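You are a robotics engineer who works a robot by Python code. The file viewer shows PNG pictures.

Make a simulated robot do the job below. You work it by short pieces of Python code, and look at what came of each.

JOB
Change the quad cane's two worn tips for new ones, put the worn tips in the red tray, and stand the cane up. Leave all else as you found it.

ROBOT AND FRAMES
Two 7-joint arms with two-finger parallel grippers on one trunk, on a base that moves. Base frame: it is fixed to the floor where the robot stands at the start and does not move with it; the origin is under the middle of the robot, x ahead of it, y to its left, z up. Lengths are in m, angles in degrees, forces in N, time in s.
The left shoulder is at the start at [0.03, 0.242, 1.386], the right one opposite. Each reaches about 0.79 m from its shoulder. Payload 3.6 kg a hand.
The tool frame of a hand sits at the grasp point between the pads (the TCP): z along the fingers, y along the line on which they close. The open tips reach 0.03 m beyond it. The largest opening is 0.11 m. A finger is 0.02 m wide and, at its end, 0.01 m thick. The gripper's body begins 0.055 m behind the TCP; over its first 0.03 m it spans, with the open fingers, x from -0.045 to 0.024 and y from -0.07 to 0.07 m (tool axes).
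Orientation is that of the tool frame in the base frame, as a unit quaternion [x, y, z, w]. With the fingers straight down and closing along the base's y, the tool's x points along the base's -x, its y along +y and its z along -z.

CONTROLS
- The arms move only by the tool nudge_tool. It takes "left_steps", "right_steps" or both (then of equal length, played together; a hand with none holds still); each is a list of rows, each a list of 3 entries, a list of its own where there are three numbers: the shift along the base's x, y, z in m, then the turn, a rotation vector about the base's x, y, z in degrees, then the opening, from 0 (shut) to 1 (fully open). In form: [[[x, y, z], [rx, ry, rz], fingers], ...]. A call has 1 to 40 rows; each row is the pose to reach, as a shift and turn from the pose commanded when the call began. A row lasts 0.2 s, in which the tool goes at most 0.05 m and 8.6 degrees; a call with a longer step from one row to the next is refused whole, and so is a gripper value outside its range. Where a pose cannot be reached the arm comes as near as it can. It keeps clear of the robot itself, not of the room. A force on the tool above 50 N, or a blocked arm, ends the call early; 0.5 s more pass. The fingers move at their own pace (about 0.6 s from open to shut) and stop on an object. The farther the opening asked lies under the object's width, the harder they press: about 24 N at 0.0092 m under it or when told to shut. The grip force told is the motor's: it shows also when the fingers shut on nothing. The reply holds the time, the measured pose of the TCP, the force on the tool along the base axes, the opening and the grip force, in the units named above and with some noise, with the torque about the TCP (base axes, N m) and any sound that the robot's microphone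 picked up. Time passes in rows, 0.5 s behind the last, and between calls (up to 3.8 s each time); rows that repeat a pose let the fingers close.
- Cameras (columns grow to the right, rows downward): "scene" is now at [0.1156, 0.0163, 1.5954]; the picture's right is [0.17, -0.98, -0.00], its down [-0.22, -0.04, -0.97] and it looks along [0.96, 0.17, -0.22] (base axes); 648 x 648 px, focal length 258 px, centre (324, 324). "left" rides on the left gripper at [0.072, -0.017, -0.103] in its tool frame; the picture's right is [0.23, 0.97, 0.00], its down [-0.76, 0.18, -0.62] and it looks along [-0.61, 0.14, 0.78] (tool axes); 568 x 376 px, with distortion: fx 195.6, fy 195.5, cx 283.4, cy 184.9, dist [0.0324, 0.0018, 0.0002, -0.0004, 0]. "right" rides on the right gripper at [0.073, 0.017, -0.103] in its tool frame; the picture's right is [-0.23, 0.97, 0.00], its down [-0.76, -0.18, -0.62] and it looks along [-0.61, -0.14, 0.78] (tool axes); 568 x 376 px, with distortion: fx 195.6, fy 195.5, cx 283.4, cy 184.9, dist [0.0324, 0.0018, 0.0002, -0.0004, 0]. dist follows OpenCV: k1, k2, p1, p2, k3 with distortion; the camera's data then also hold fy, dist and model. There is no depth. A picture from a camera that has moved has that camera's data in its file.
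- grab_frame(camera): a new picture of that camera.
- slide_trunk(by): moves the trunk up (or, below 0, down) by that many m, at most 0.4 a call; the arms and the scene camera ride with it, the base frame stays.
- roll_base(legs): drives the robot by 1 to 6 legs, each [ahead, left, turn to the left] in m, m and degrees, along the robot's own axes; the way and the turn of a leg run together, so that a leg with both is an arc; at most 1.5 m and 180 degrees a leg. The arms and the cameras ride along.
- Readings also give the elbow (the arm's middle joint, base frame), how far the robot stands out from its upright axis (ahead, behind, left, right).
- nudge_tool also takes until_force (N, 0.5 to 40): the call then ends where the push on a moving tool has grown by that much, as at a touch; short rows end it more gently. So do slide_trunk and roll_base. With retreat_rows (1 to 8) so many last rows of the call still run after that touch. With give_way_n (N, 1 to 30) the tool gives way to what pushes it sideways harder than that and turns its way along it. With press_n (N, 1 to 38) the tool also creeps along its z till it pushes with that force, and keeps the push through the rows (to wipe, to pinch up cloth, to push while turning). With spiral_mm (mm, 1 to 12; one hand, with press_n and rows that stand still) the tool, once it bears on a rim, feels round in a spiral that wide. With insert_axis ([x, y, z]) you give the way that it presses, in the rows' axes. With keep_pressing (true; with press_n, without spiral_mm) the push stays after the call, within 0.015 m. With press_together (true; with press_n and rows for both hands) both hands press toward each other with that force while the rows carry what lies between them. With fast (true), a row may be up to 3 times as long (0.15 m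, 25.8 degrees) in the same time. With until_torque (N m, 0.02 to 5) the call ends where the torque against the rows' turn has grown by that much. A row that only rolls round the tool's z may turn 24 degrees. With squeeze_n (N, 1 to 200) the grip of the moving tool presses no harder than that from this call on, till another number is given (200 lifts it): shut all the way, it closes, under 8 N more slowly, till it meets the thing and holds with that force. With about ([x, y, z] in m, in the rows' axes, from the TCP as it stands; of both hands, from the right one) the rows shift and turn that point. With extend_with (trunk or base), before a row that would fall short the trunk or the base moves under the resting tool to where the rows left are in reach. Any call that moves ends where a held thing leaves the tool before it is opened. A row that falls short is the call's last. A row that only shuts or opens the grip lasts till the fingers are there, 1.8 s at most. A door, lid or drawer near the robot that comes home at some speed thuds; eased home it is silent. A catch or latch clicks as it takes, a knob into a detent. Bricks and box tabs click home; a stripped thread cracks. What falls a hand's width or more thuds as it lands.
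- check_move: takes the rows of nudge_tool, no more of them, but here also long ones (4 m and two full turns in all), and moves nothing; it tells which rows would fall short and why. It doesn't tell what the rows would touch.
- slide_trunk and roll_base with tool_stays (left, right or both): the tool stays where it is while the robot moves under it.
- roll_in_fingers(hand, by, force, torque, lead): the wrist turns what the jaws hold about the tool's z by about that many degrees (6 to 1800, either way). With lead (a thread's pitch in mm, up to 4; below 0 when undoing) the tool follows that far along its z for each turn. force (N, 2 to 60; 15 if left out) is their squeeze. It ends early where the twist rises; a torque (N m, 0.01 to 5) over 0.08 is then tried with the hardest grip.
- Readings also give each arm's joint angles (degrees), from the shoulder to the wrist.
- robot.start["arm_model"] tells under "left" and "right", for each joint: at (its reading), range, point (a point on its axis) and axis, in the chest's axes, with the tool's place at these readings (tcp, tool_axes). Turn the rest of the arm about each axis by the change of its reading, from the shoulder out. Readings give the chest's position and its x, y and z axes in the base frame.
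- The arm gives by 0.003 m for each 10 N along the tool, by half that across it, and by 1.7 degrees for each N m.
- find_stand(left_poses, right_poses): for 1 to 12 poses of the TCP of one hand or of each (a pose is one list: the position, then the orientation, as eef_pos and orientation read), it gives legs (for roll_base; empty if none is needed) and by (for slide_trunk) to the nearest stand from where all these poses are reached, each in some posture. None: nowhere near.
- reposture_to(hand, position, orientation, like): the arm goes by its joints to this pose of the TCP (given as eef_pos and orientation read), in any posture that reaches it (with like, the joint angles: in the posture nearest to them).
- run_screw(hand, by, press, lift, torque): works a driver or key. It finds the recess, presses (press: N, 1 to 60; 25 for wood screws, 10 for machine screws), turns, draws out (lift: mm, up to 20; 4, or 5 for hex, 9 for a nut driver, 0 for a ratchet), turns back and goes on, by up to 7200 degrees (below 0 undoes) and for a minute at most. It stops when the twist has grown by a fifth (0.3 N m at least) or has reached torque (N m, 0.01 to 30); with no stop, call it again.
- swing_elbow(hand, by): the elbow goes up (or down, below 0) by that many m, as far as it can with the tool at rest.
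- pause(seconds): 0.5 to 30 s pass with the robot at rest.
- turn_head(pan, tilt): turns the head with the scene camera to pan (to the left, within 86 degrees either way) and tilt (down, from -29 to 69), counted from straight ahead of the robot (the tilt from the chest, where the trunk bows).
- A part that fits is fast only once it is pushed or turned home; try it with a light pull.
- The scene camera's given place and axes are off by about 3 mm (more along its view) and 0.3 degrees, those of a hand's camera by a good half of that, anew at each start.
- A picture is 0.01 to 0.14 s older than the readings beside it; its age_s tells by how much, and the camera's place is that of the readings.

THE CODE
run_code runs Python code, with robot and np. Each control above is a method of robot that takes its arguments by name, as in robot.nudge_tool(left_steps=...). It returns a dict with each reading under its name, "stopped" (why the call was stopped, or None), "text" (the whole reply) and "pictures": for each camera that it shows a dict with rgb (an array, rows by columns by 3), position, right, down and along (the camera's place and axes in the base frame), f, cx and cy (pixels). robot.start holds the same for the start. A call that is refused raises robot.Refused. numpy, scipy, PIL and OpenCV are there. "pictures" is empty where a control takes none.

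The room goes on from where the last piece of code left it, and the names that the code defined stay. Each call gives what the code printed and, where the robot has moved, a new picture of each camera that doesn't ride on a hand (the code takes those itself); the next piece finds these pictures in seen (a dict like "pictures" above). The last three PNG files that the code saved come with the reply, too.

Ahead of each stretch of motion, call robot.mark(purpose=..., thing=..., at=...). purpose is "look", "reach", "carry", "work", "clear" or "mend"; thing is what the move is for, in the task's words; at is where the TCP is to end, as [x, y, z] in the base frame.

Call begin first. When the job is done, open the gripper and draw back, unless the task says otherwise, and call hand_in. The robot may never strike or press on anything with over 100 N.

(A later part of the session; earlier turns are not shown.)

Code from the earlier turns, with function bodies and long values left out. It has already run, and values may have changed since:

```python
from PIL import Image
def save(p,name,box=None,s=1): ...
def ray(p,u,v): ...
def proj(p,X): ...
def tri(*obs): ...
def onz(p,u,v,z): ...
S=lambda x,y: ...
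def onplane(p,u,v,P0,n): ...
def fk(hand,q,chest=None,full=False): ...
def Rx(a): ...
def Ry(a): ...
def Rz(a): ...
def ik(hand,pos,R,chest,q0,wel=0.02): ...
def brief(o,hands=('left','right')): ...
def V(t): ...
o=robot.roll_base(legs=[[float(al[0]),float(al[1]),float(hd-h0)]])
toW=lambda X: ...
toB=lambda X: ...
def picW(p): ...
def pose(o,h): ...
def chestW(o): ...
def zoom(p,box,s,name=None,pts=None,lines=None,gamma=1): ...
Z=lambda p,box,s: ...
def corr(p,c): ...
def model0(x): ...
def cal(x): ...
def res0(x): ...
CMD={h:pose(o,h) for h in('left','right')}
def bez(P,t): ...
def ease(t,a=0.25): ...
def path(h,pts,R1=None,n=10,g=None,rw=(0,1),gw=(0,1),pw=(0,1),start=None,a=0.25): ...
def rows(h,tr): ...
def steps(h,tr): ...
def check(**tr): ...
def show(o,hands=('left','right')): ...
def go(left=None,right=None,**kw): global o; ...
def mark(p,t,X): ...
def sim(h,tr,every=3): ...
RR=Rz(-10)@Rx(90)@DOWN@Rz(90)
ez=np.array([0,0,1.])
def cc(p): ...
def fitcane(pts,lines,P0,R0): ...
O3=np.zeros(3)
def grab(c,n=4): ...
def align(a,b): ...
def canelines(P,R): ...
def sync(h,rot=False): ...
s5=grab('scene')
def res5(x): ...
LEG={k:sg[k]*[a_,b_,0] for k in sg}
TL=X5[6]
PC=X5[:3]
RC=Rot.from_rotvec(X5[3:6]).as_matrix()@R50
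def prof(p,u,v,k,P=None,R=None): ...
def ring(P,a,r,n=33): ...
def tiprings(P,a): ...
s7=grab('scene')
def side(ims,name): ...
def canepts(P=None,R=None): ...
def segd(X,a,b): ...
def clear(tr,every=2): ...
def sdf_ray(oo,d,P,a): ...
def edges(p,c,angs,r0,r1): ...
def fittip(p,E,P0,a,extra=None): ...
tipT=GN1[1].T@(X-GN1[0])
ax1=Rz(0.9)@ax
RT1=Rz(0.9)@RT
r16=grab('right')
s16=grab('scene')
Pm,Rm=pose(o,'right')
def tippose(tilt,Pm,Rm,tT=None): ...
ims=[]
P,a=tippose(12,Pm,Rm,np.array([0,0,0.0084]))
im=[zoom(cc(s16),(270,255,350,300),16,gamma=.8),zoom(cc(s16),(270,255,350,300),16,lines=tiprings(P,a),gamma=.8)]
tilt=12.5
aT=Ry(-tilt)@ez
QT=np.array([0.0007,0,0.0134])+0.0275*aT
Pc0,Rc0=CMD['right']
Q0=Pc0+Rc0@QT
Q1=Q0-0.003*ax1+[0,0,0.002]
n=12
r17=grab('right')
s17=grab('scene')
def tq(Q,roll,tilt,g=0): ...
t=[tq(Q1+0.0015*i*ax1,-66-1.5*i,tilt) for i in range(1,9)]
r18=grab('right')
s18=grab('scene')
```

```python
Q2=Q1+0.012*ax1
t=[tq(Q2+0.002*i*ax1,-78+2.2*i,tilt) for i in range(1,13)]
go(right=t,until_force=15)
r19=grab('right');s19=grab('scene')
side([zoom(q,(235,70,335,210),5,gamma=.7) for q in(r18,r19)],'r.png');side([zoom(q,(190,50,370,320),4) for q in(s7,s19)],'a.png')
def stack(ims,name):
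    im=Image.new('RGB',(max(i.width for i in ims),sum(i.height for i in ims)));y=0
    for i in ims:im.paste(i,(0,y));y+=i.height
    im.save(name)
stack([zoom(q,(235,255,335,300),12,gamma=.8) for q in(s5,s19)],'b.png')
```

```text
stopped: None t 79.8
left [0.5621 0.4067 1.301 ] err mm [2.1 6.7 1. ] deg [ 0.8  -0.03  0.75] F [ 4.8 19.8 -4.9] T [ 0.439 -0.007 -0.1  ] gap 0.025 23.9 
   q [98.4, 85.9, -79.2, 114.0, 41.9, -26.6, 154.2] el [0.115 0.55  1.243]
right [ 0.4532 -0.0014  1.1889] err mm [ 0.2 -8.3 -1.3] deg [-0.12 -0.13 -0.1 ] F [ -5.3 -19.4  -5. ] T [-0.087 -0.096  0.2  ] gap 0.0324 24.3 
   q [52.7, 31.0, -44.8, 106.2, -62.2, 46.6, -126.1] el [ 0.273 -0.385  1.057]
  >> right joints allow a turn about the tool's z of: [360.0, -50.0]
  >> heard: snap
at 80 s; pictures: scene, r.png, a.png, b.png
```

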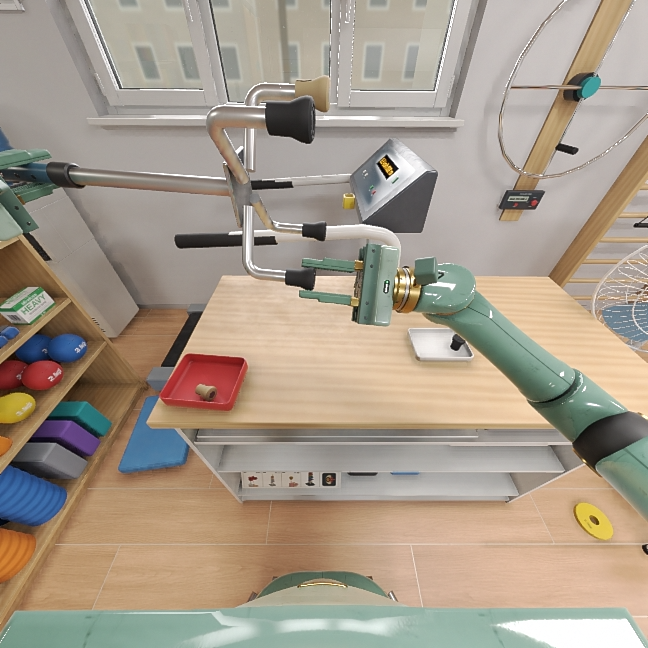

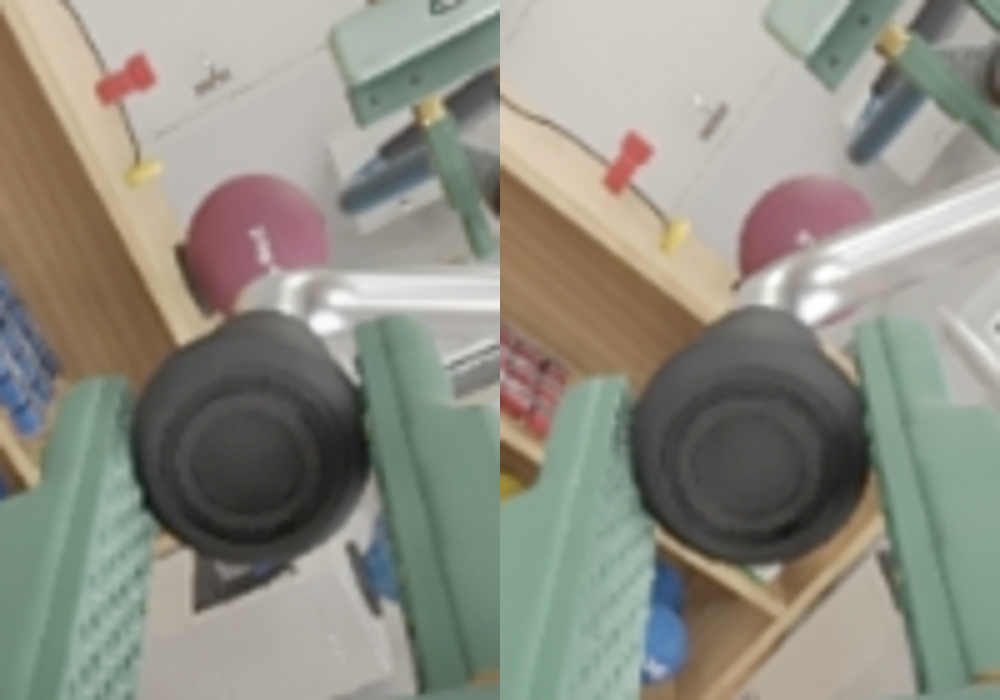

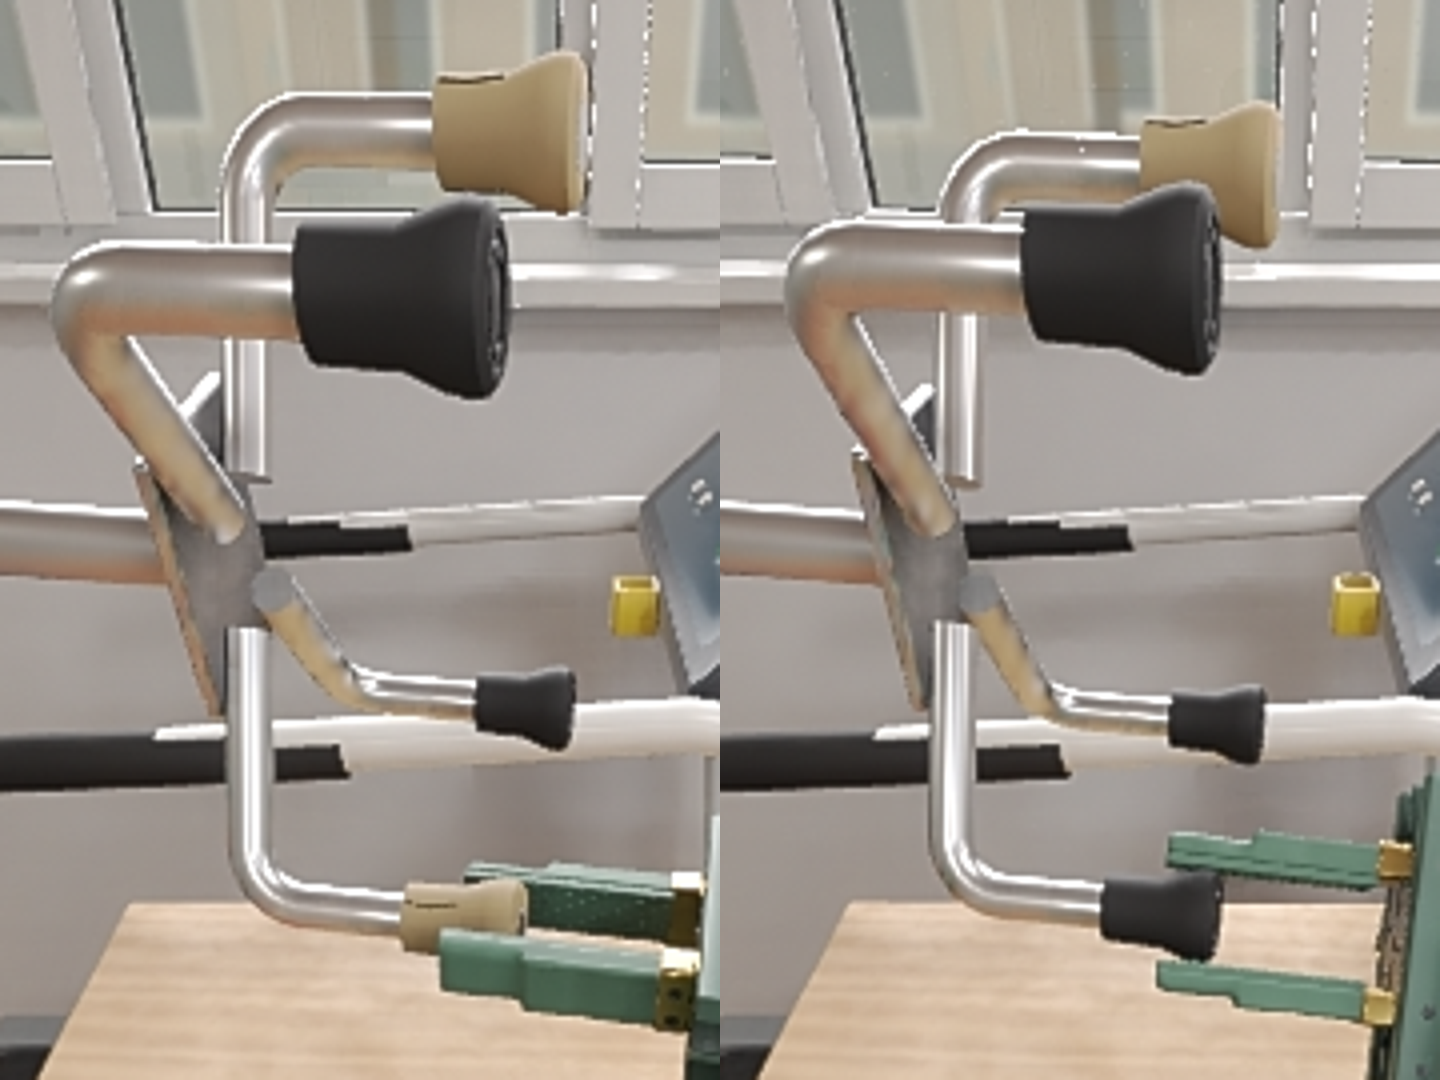

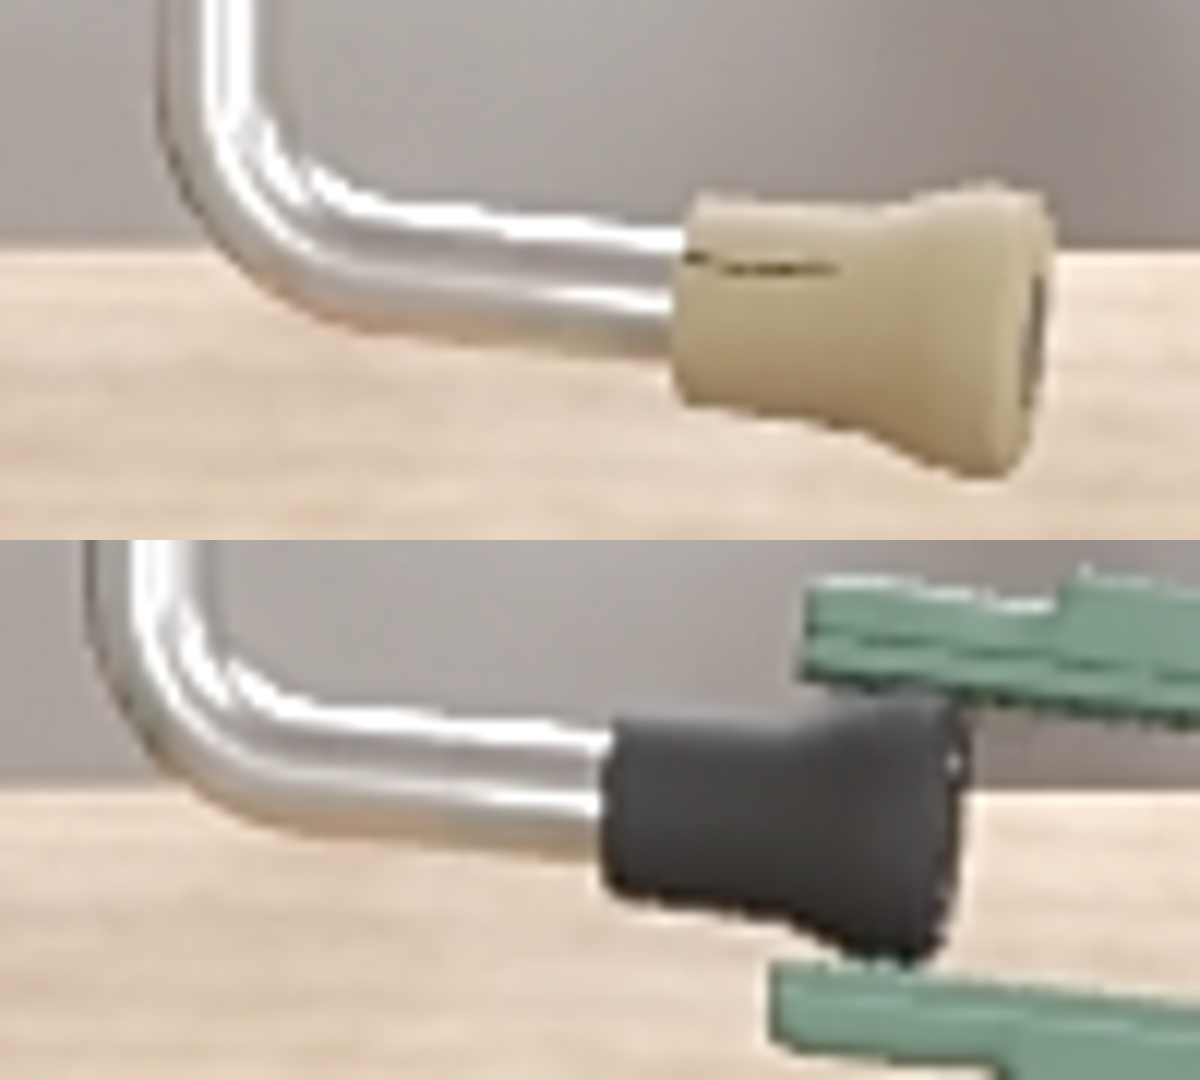

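```python
Ph1=CMD['right'][0].copy()
mark('work','first new tip',Ph1-0.018*ax1)
go(right=path('right',[Ph1-0.018*ax1],n=6))
r20=grab('right');s20=grab('scene')
stack([zoom(q,(235,255,335,300),12,gamma=.8) for q in(s5,s20)],'b.png')
zoom(s20,(230,50,350,160),9,'a.png');zoom(s20,(240,205,350,305),10,'c.png')
```

```text
stopped: None t 81.1
left [0.5599 0.3978 1.2997] err mm [-0.1 -2.2 -0.3] deg [ 0.36 -0.18  0.24] F [-0.3 -3.4 -9.7] T [ 0.233 -0.13   0.19 ] gap 0.0246 23.9 
   q [98.0, 85.5, -79.0, 115.2, 40.0, -27.4, 157.1] el [0.114 0.551 1.24 ]
right [ 0.4493 -0.0116  1.1911] err mm [-1.  -0.7  1.2] deg [ 0.09 -0.07 -0.28] F [1.1 4.3 1.8] T [-0.061  0.082  0.02 ] gap 0.0322 24.3 
   q [51.8, 32.4, -43.7, 107.4, -61.6, 46.9, -126.1] el [ 0.267 -0.395  1.053]
  >> right joints allow a turn about the tool's z of: [360.0, -50.0]
at 81 s; pictures: scene, b.png, a.png, c.png
```

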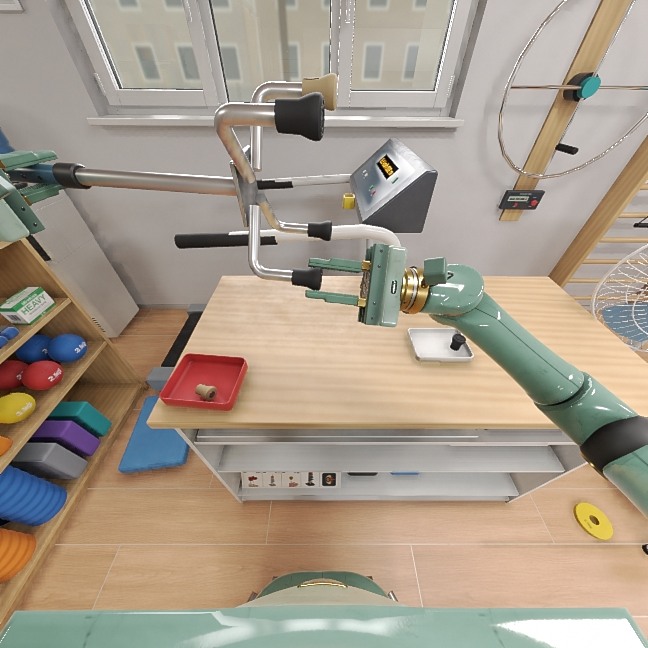

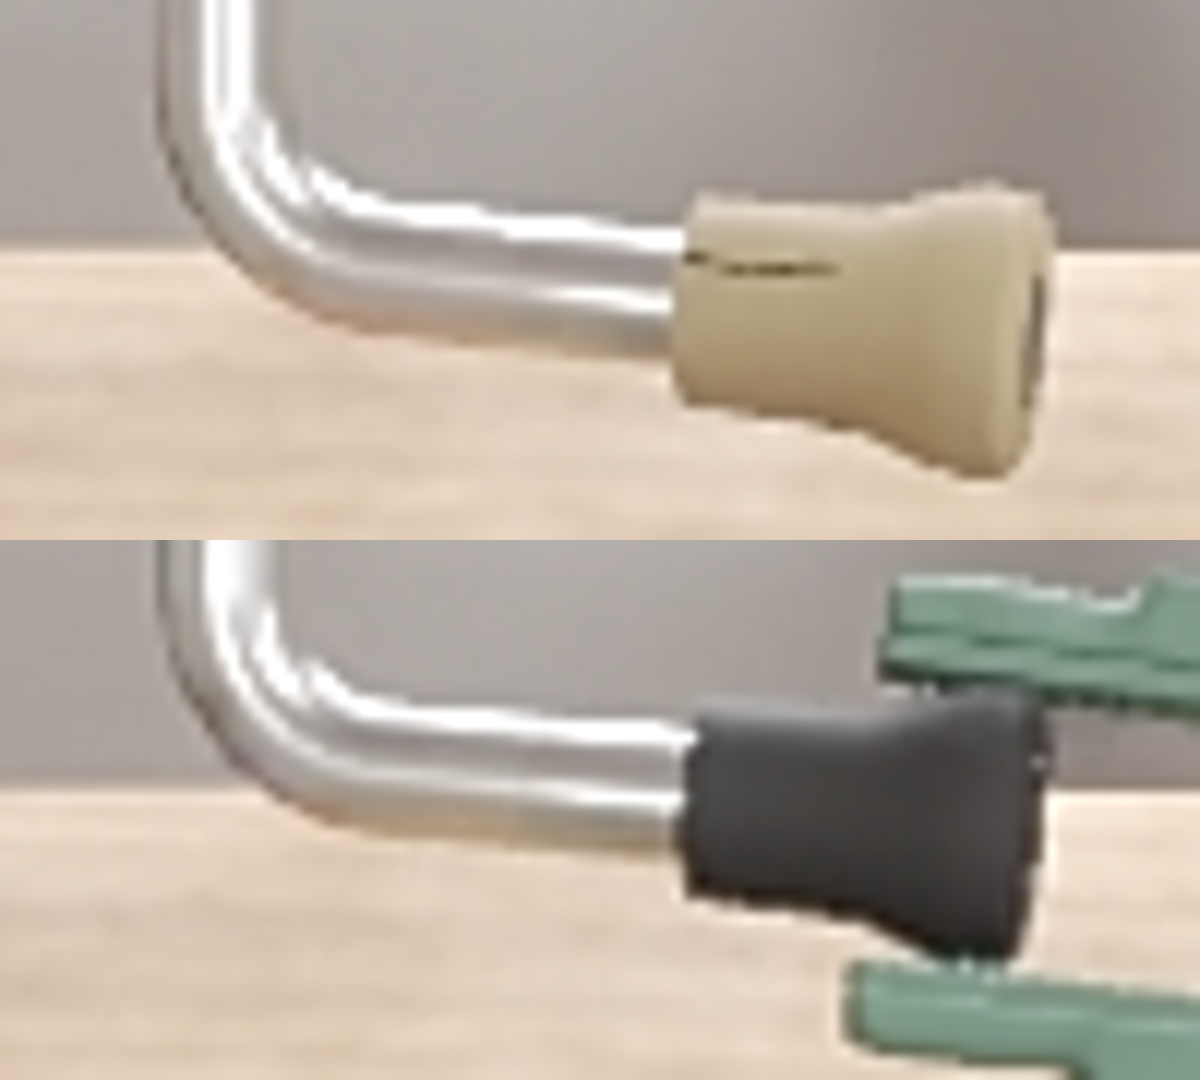

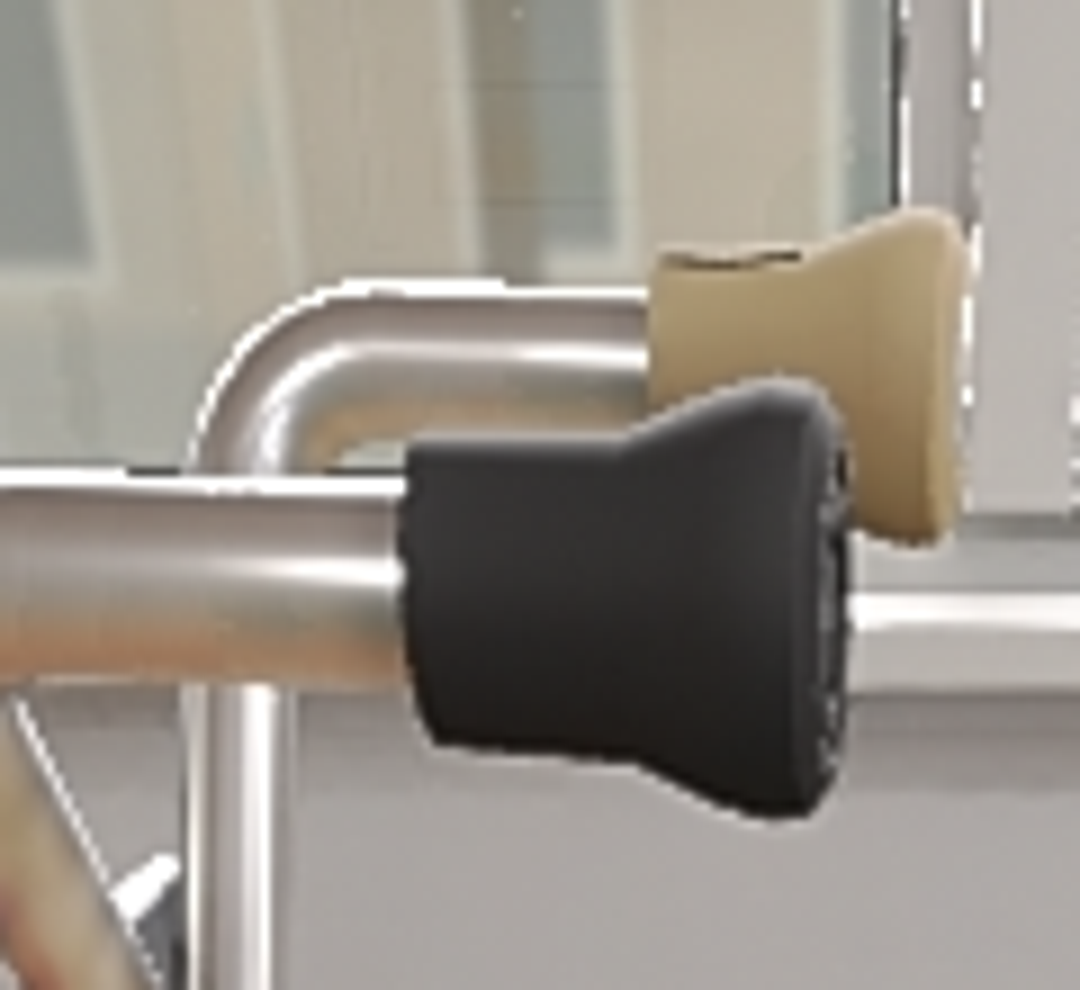

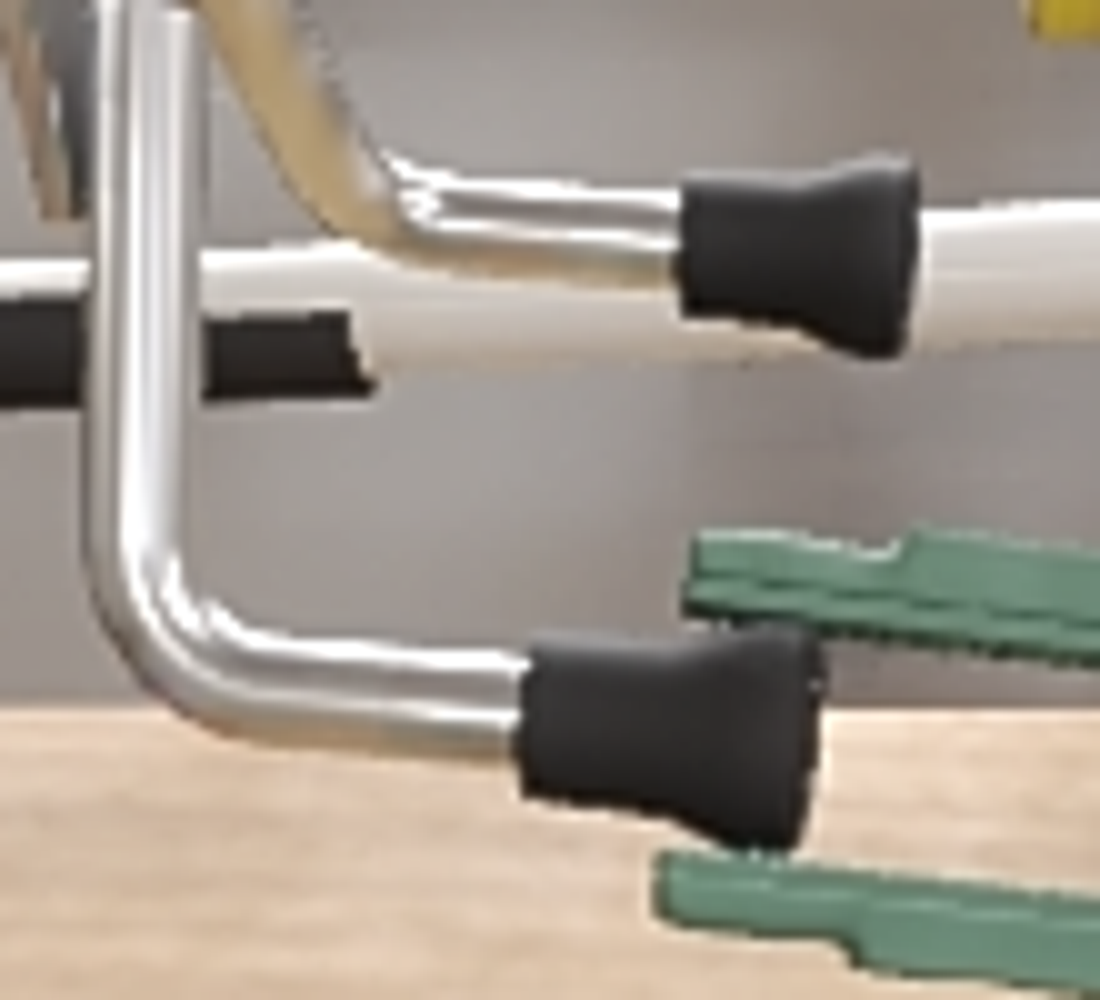

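```python
A_=Z(s20,(230,50),9);B_=Z(s20,(240,205),10)
TLz=TL*ez
PC,RC=fitcane([(LEG['wr'],A_(962,382)),(LEG['wr']+TLz,A_(655,368)),(LEG['bn'],A_(832,603)),(LEG['bn']+TLz,A_(420,585)),(LEG['wl'],B_(814,738)),(LEG['wl']+TLz,B_(530,712)),(LEG['bk'],B_(914,260)),(LEG['bk']+TLz,B_(684,243))],
  [(O3,(s20,89,178))],PC,RC)
print(PC,RC);Pl,Rl=pose(o,'left');print('grip in cane',RC.T@(Pl-PC))
for k in LEG:print(k,PC+RC@LEG[k])
ax=RC[:,2];RT=align(RR[:,2],ax)@RR;Pwr=PC+RC@LEG['wr']+0.003*ax
P0,R0=CMD['right'];Pr=P0+0.003*ax1
t0=[(Pr,R0,0.35),(Pr,R0,0.55)]
t1=path('right',[Pr-0.12*ax,Pwr-0.15*ax+[0,0,0.01],Pwr-0.07*ax,Pwr-0.006*ax],RT,n=15,g=0.58,start=t0[-1],rw=(0.1,0.85))
check(right=t0+t1)
for P,R,g in t1:print((RC.T@(P-PC)).round(3))
```

```text
res [-0.3 -0.1  0.1  0.2  0.1 -0.  -0.1  0.   0.4  0.  -0.   0.   0.3  0.1 -0.2 -0.   0.4]
[ 0.5038 -0.0123  1.2901] [[ 0.9857  0.1041  0.1326]
 [-0.1339  0.0057  0.991 ]
 [ 0.1025 -0.9945  0.0195]]
grip in cane [ 0.0014 -0.0014  0.414 ]
wl [ 0.4491 -0.0031  1.1939]
wr [ 0.5584 -0.0215  1.3863]
bn [ 0.4304 -0.0041  1.373 ]
bk [ 0.5772 -0.0205  1.2072]
right max step (np.float64(0.0383), np.float64(6.26))
every row is in reach
[-0.063  0.094 -0.01 ]
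[-0.062  0.092 -0.026]
[-0.056  0.083 -0.049]
[-0.042  0.063 -0.074]
[-0.023  0.035 -0.093]
[-0.003  0.005 -0.103]
[ 0.016 -0.023 -0.105]
[ 0.033 -0.048 -0.1  ]
[ 0.047 -0.067 -0.089]
[ 0.057 -0.08  -0.072]
[ 0.062 -0.087 -0.052]
[ 0.064 -0.09  -0.031]
[ 0.065 -0.09  -0.015]
[ 0.065 -0.09  -0.006]
[ 0.065 -0.09  -0.003]
at 81 s; pictures: scene
```

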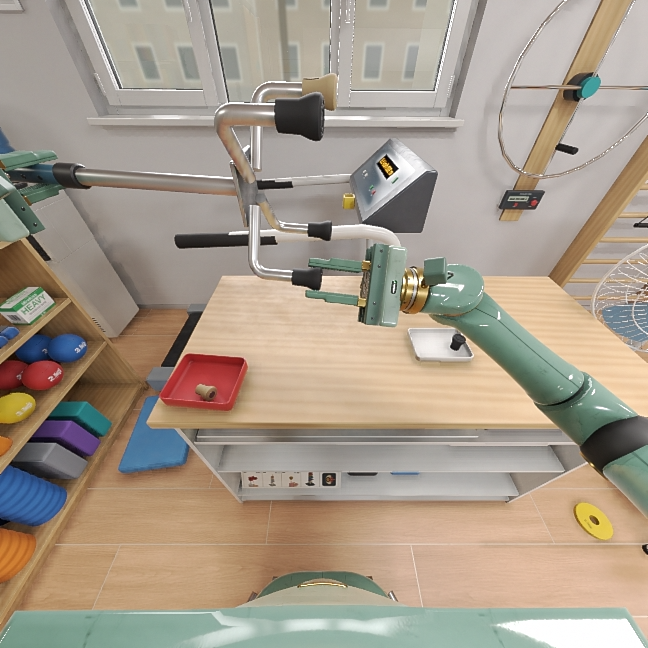

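```python
mark('clear','first new tip',Pr)
go(right=t0)
mark('reach','upper worn tip',Pwr)
go(right=t1)
s21=grab('scene');r21=grab('right')
zoom(cc(r21),(200,60,370,230),6,'r.png',pts=[Pwr],lines=tiprings(Pwr,ax));zoom(cc(s21),(240,40,400,150),7,'a.png',lines=tiprings(Pwr,ax))
```

```text
stopped: None t 81.8
left [0.5601 0.3998 1.2991] err mm [ 0.1 -0.2 -0.9] deg [0.14 0.11 0.39] F [ 0.   0.8 -8.1] T [ 0.172 -0.034  0.03 ] gap 0.0246 24.4 
   q [98.0, 85.6, -79.1, 115.0, 40.5, -27.1, 156.6] el [0.113 0.546 1.241]
right [ 0.4509 -0.0109  1.1914] err mm [ 0.2 -3.   1.5] deg [ 0.09 -0.07 -0.28] F [ 0.6 -0.   0. ] T [ 0.022 -0.02  -0.02 ] gap 0.0603 0.0 
   q [52.3, 32.7, -44.7, 107.1, -60.4, 46.3, -126.8] el [ 0.27  -0.398  1.058]
  >> right joints allow a turn about the tool's z of: [360.0, -50.0]
stopped: None t 85.2
left [0.56   0.3988 1.299 ] err mm [-0.  -1.2 -1. ] deg [ 0.11  0.04 -0.1 ] F [ 0.3  0.3 -8.8] T [ 0.193 -0.04   0.01 ] gap 0.0246 24.2 
   q [98.0, 85.6, -79.1, 114.9, 40.9, -26.5, 155.9] el [0.115 0.55  1.238]
right [ 0.559  -0.0259  1.3874] err mm [ 0.9 -1.4  1.1] deg [-0.23  0.13 -0.37] F [ 0.3  0.4 -0.6] T [-0.015  0.013 -0.01 ] gap 0.0629 0.1 
   q [94.2, 29.6, -57.0, 79.8, -57.6, 52.1, -58.0] el [ 0.343 -0.38   1.239]
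  >> right joints allow a turn about the tool's z of: [300.0, -120.0]
at 85 s; pictures: scene, r.png, a.png
```

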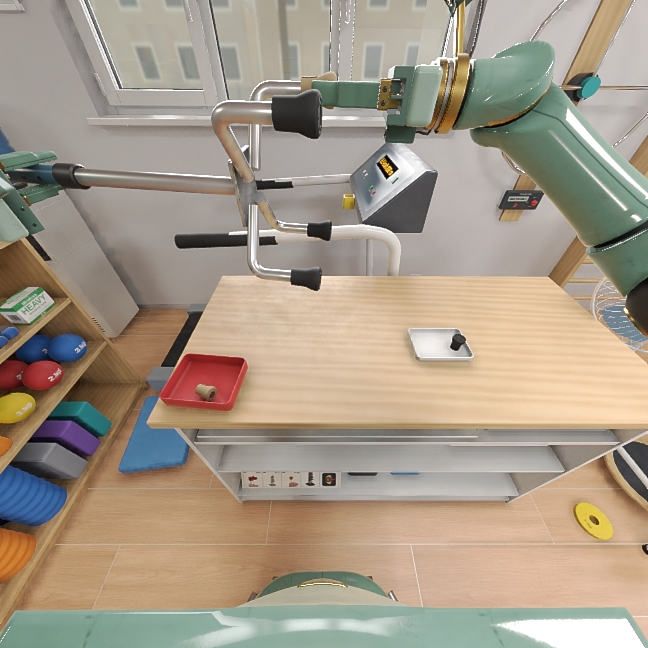

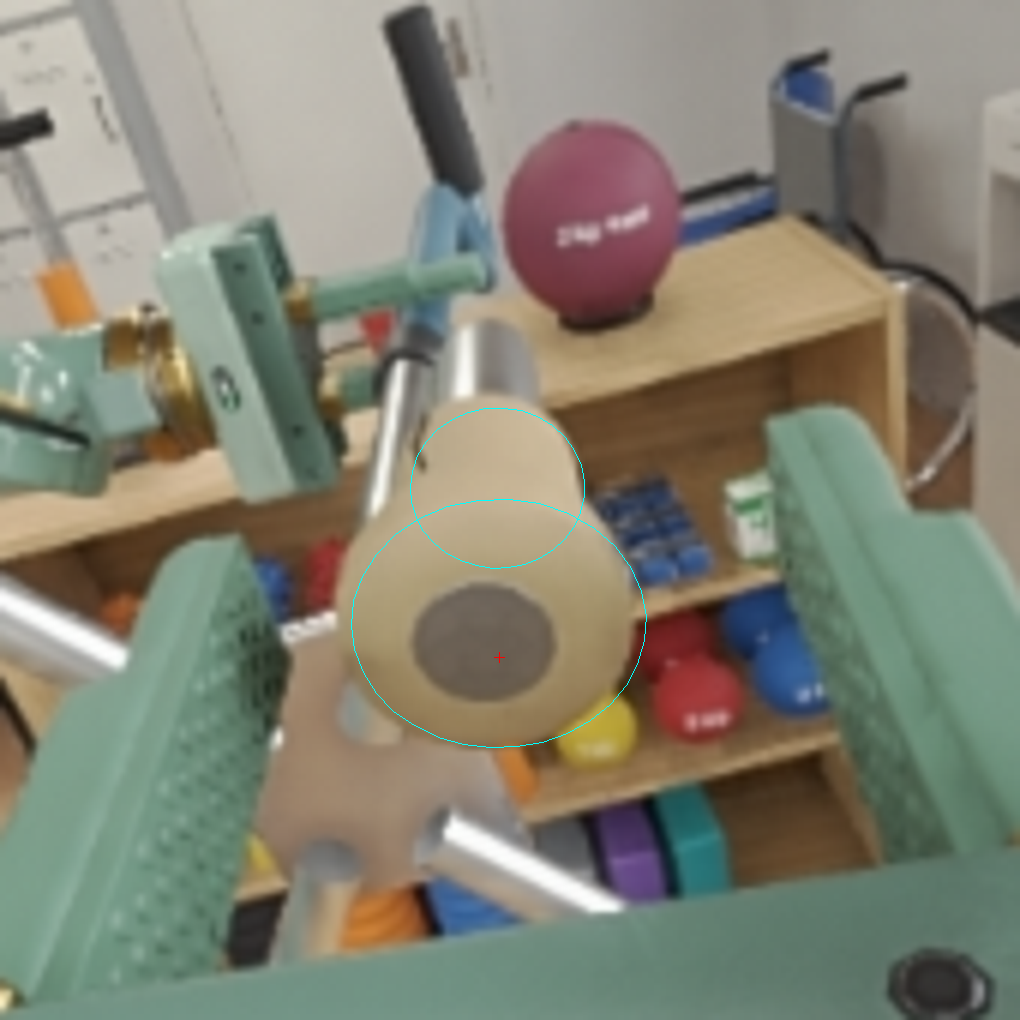

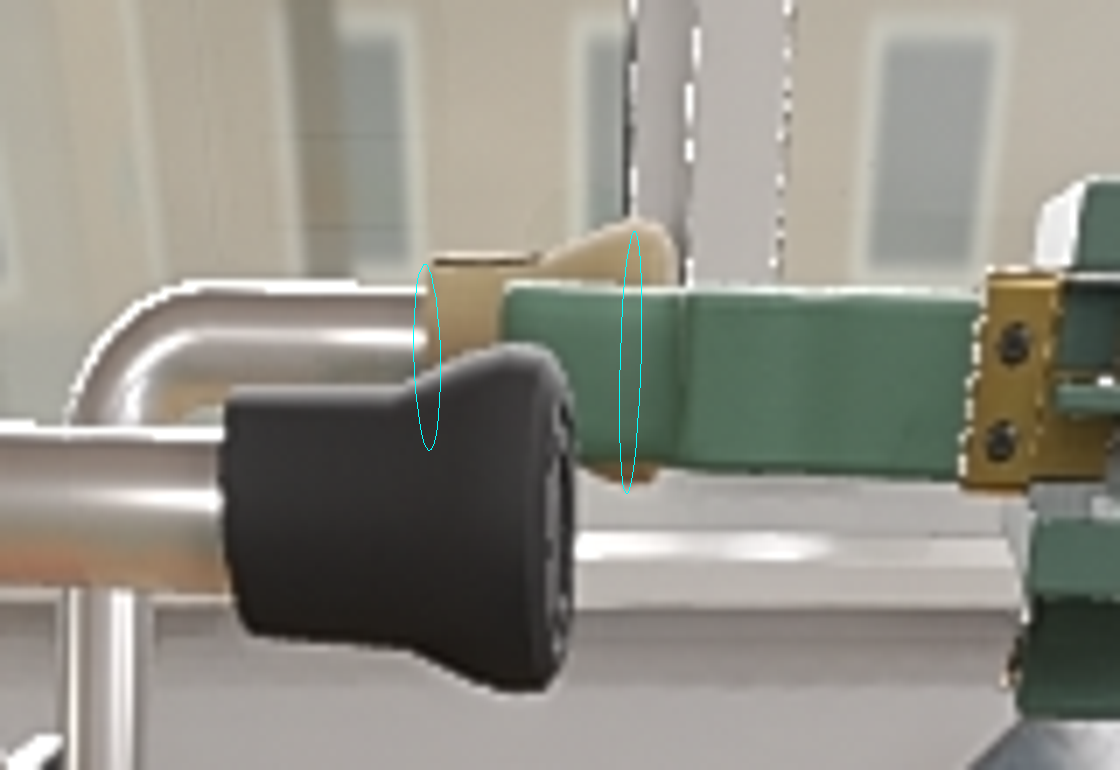

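```python
P1=Pwr-0.005*ax+[-0.003,0,0]
go(right=[(P1,RT,0.35),(P1,RT,0),(P1,RT,0)])
s22=grab('scene');r22=grab('right')
mark('work','upper worn tip',P1-0.06*ax)
t=path('right',[P1-0.022*ax],RT@Rz(55),n=12,a=0.15)
go(right=t,until_force=25)
s23=grab('scene');r23=grab('right')
side([zoom(q,(220,60,350,220),5) for q in(r22,r23)],'r.png');side([zoom(q,(190,50,370,320),4) for q in(s22,s23)],'a.png')
```

```text
stopped: None t 86.3
left [0.5598 0.399  1.2991] err mm [-0.2 -1.  -0.9] deg [ 0.04  0.07 -0.02] F [ 0.  -0.8 -9.2] T [ 0.179 -0.041  0.05 ] gap 0.0246 24.0 
   q [98.0, 85.7, -79.1, 114.9, 41.0, -26.6, 156.0] el [0.114 0.549 1.238]
right [ 0.5561 -0.0255  1.3876] err mm [ 0.9 -2.1  1.3] deg [ 0.13  0.13 -0.01] F [0.2 1.  0.4] T [ 0.028  0.001 -0.06 ] gap 0.0323 24.3 
   q [94.0, 29.8, -56.9, 80.7, -57.5, 51.6, -57.3] el [ 0.342 -0.377  1.238]
  >> left_mean force: [-0.05, 0.01, -8.7]
  >> right_mean force: [-0.28, -0.38, -0.04]
  >> right joints allow a turn about the tool's z of: [300.0, -120.0]
stopped: None t 89.1
left [0.5613 0.393  1.3005] err mm [ 1.3 -7.   0.5] deg [ 0.36  0.   -0.35] F [  0.1 -14.7  -6.3] T [ 0.447 -0.028  0.01 ] gap 0.0246 24.2 
   q [98.2, 85.2, -79.0, 115.3, 41.0, -27.3, 156.0] el [0.119 0.549 1.24 ]
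right [ 0.5525 -0.0407  1.3847] err mm [ 0.2  4.6 -1.2] deg [-0.41  0.43  0.3 ] F [-0.3 14.1  1.1] T [-0.133 -0.028  0.12 ] gap 0.0323 24.1 
   q [98.1, 34.0, -64.3, 81.6, -47.1, 50.0, -7.5] el [ 0.329 -0.397  1.255]
  >> right joints allow a turn about the tool's z of: [240.0, -170.0]
at 89 s; pictures: scene, r.png, a.png
```

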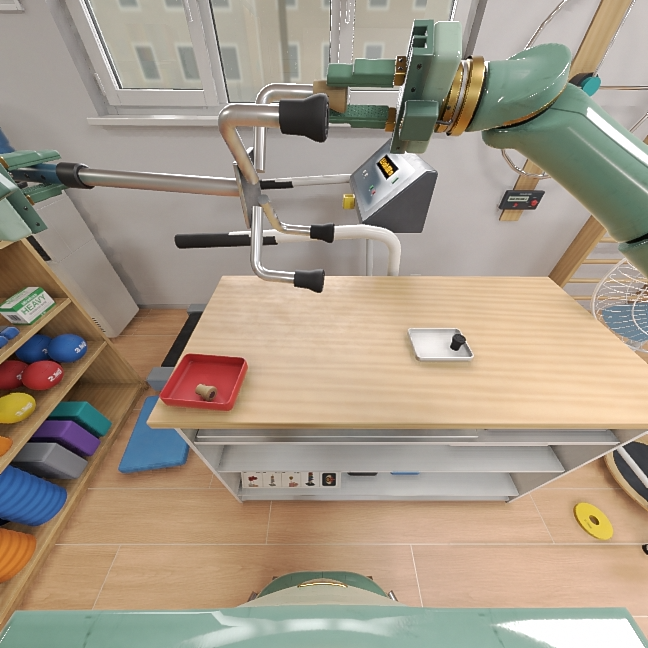

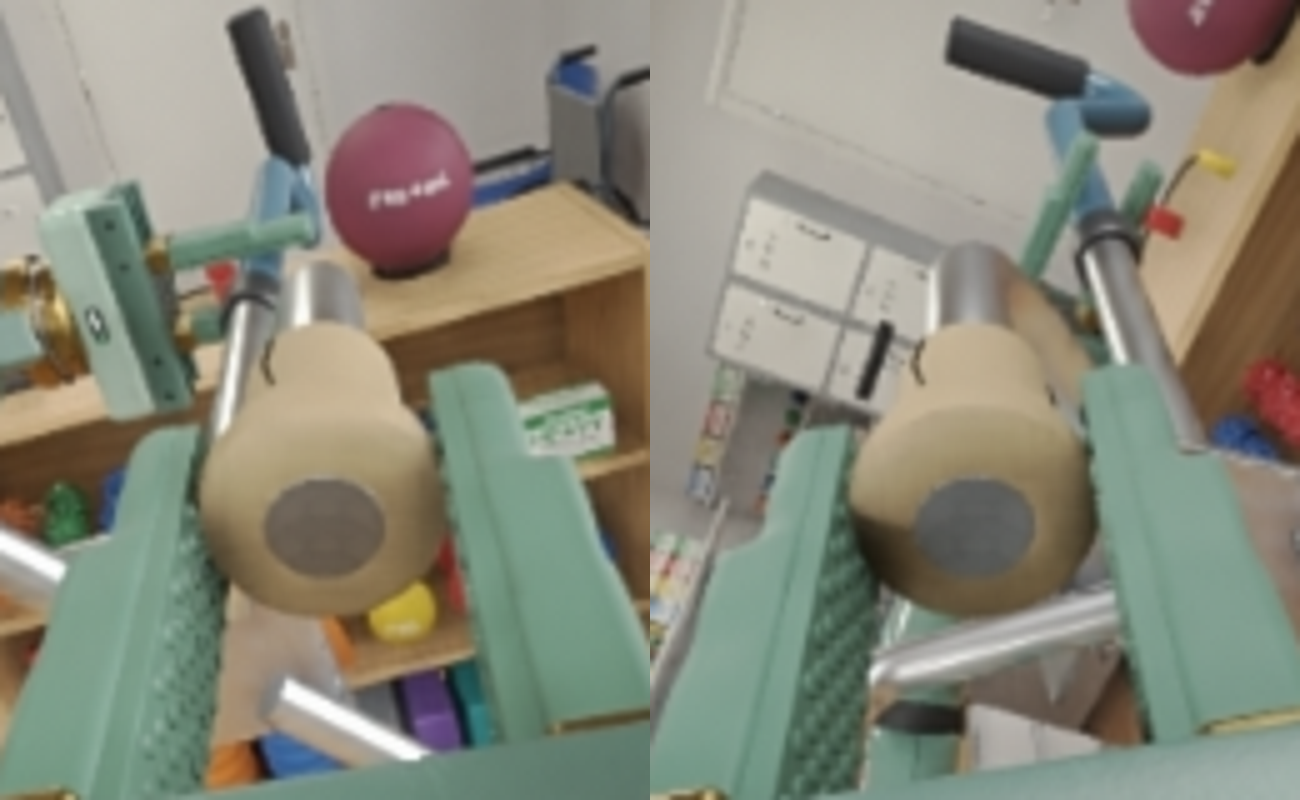

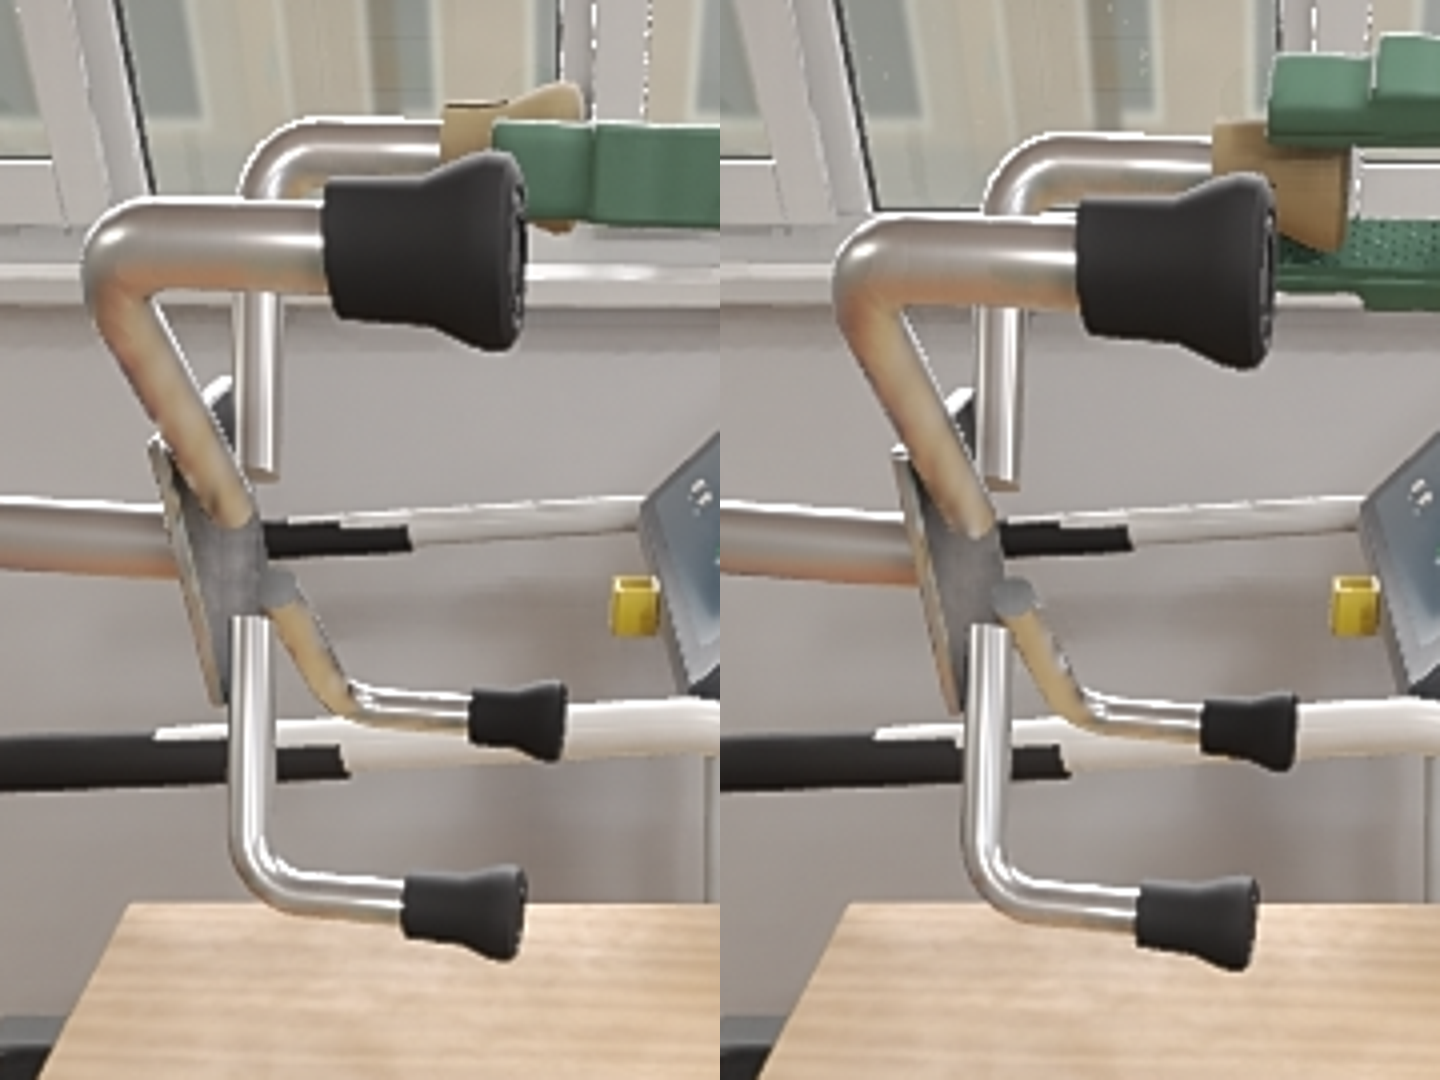

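```python
t=path('right',[P1-0.06*ax],RT@Rz(-25),n=17,a=0.12,rw=(0,0.8))
check(right=t)
go(right=t,until_force=12)
s24=grab('scene');r24=grab('right');O24=o
side([zoom(q,(220,60,350,220),5) for q in(r22,r24)],'r.png');side([zoom(q,(190,50,370,320),4) for q in(s22,s24)],'a.png')
```

```text
right max step (np.float64(0.0025), np.float64(6.68))
every row is in reach
stopped: None t 92.7
left [0.5599 0.3997 1.2987] err mm [-0.1 -0.3 -1.3] deg [-0.25  0.03 -0.1 ] F [-0.6 -0.3 -9.1] T [ 0.08  -0.046 -0.02 ] gap 0.0246 24.2 
   q [98.1, 85.6, -79.1, 114.8, 41.2, -26.6, 155.9] el [0.115 0.547 1.243]
right [ 0.5464 -0.0831  1.3857] err mm [-0.8 -0.2  0.6] deg [ 0.12  0.18 -0.11] F [-0.3  0.6  0.7] T [-0.022  0.006 -0.01 ] gap 0.0323 24.3 
   q [90.0, 36.1, -50.4, 83.3, -59.2, 58.9, -84.5] el [ 0.318 -0.412  1.218]
  >> right joints allow a turn about the tool's z of: [320.0, -90.0]
  >> heard: pop
at 93 s; pictures: scene, r.png, a.png
```

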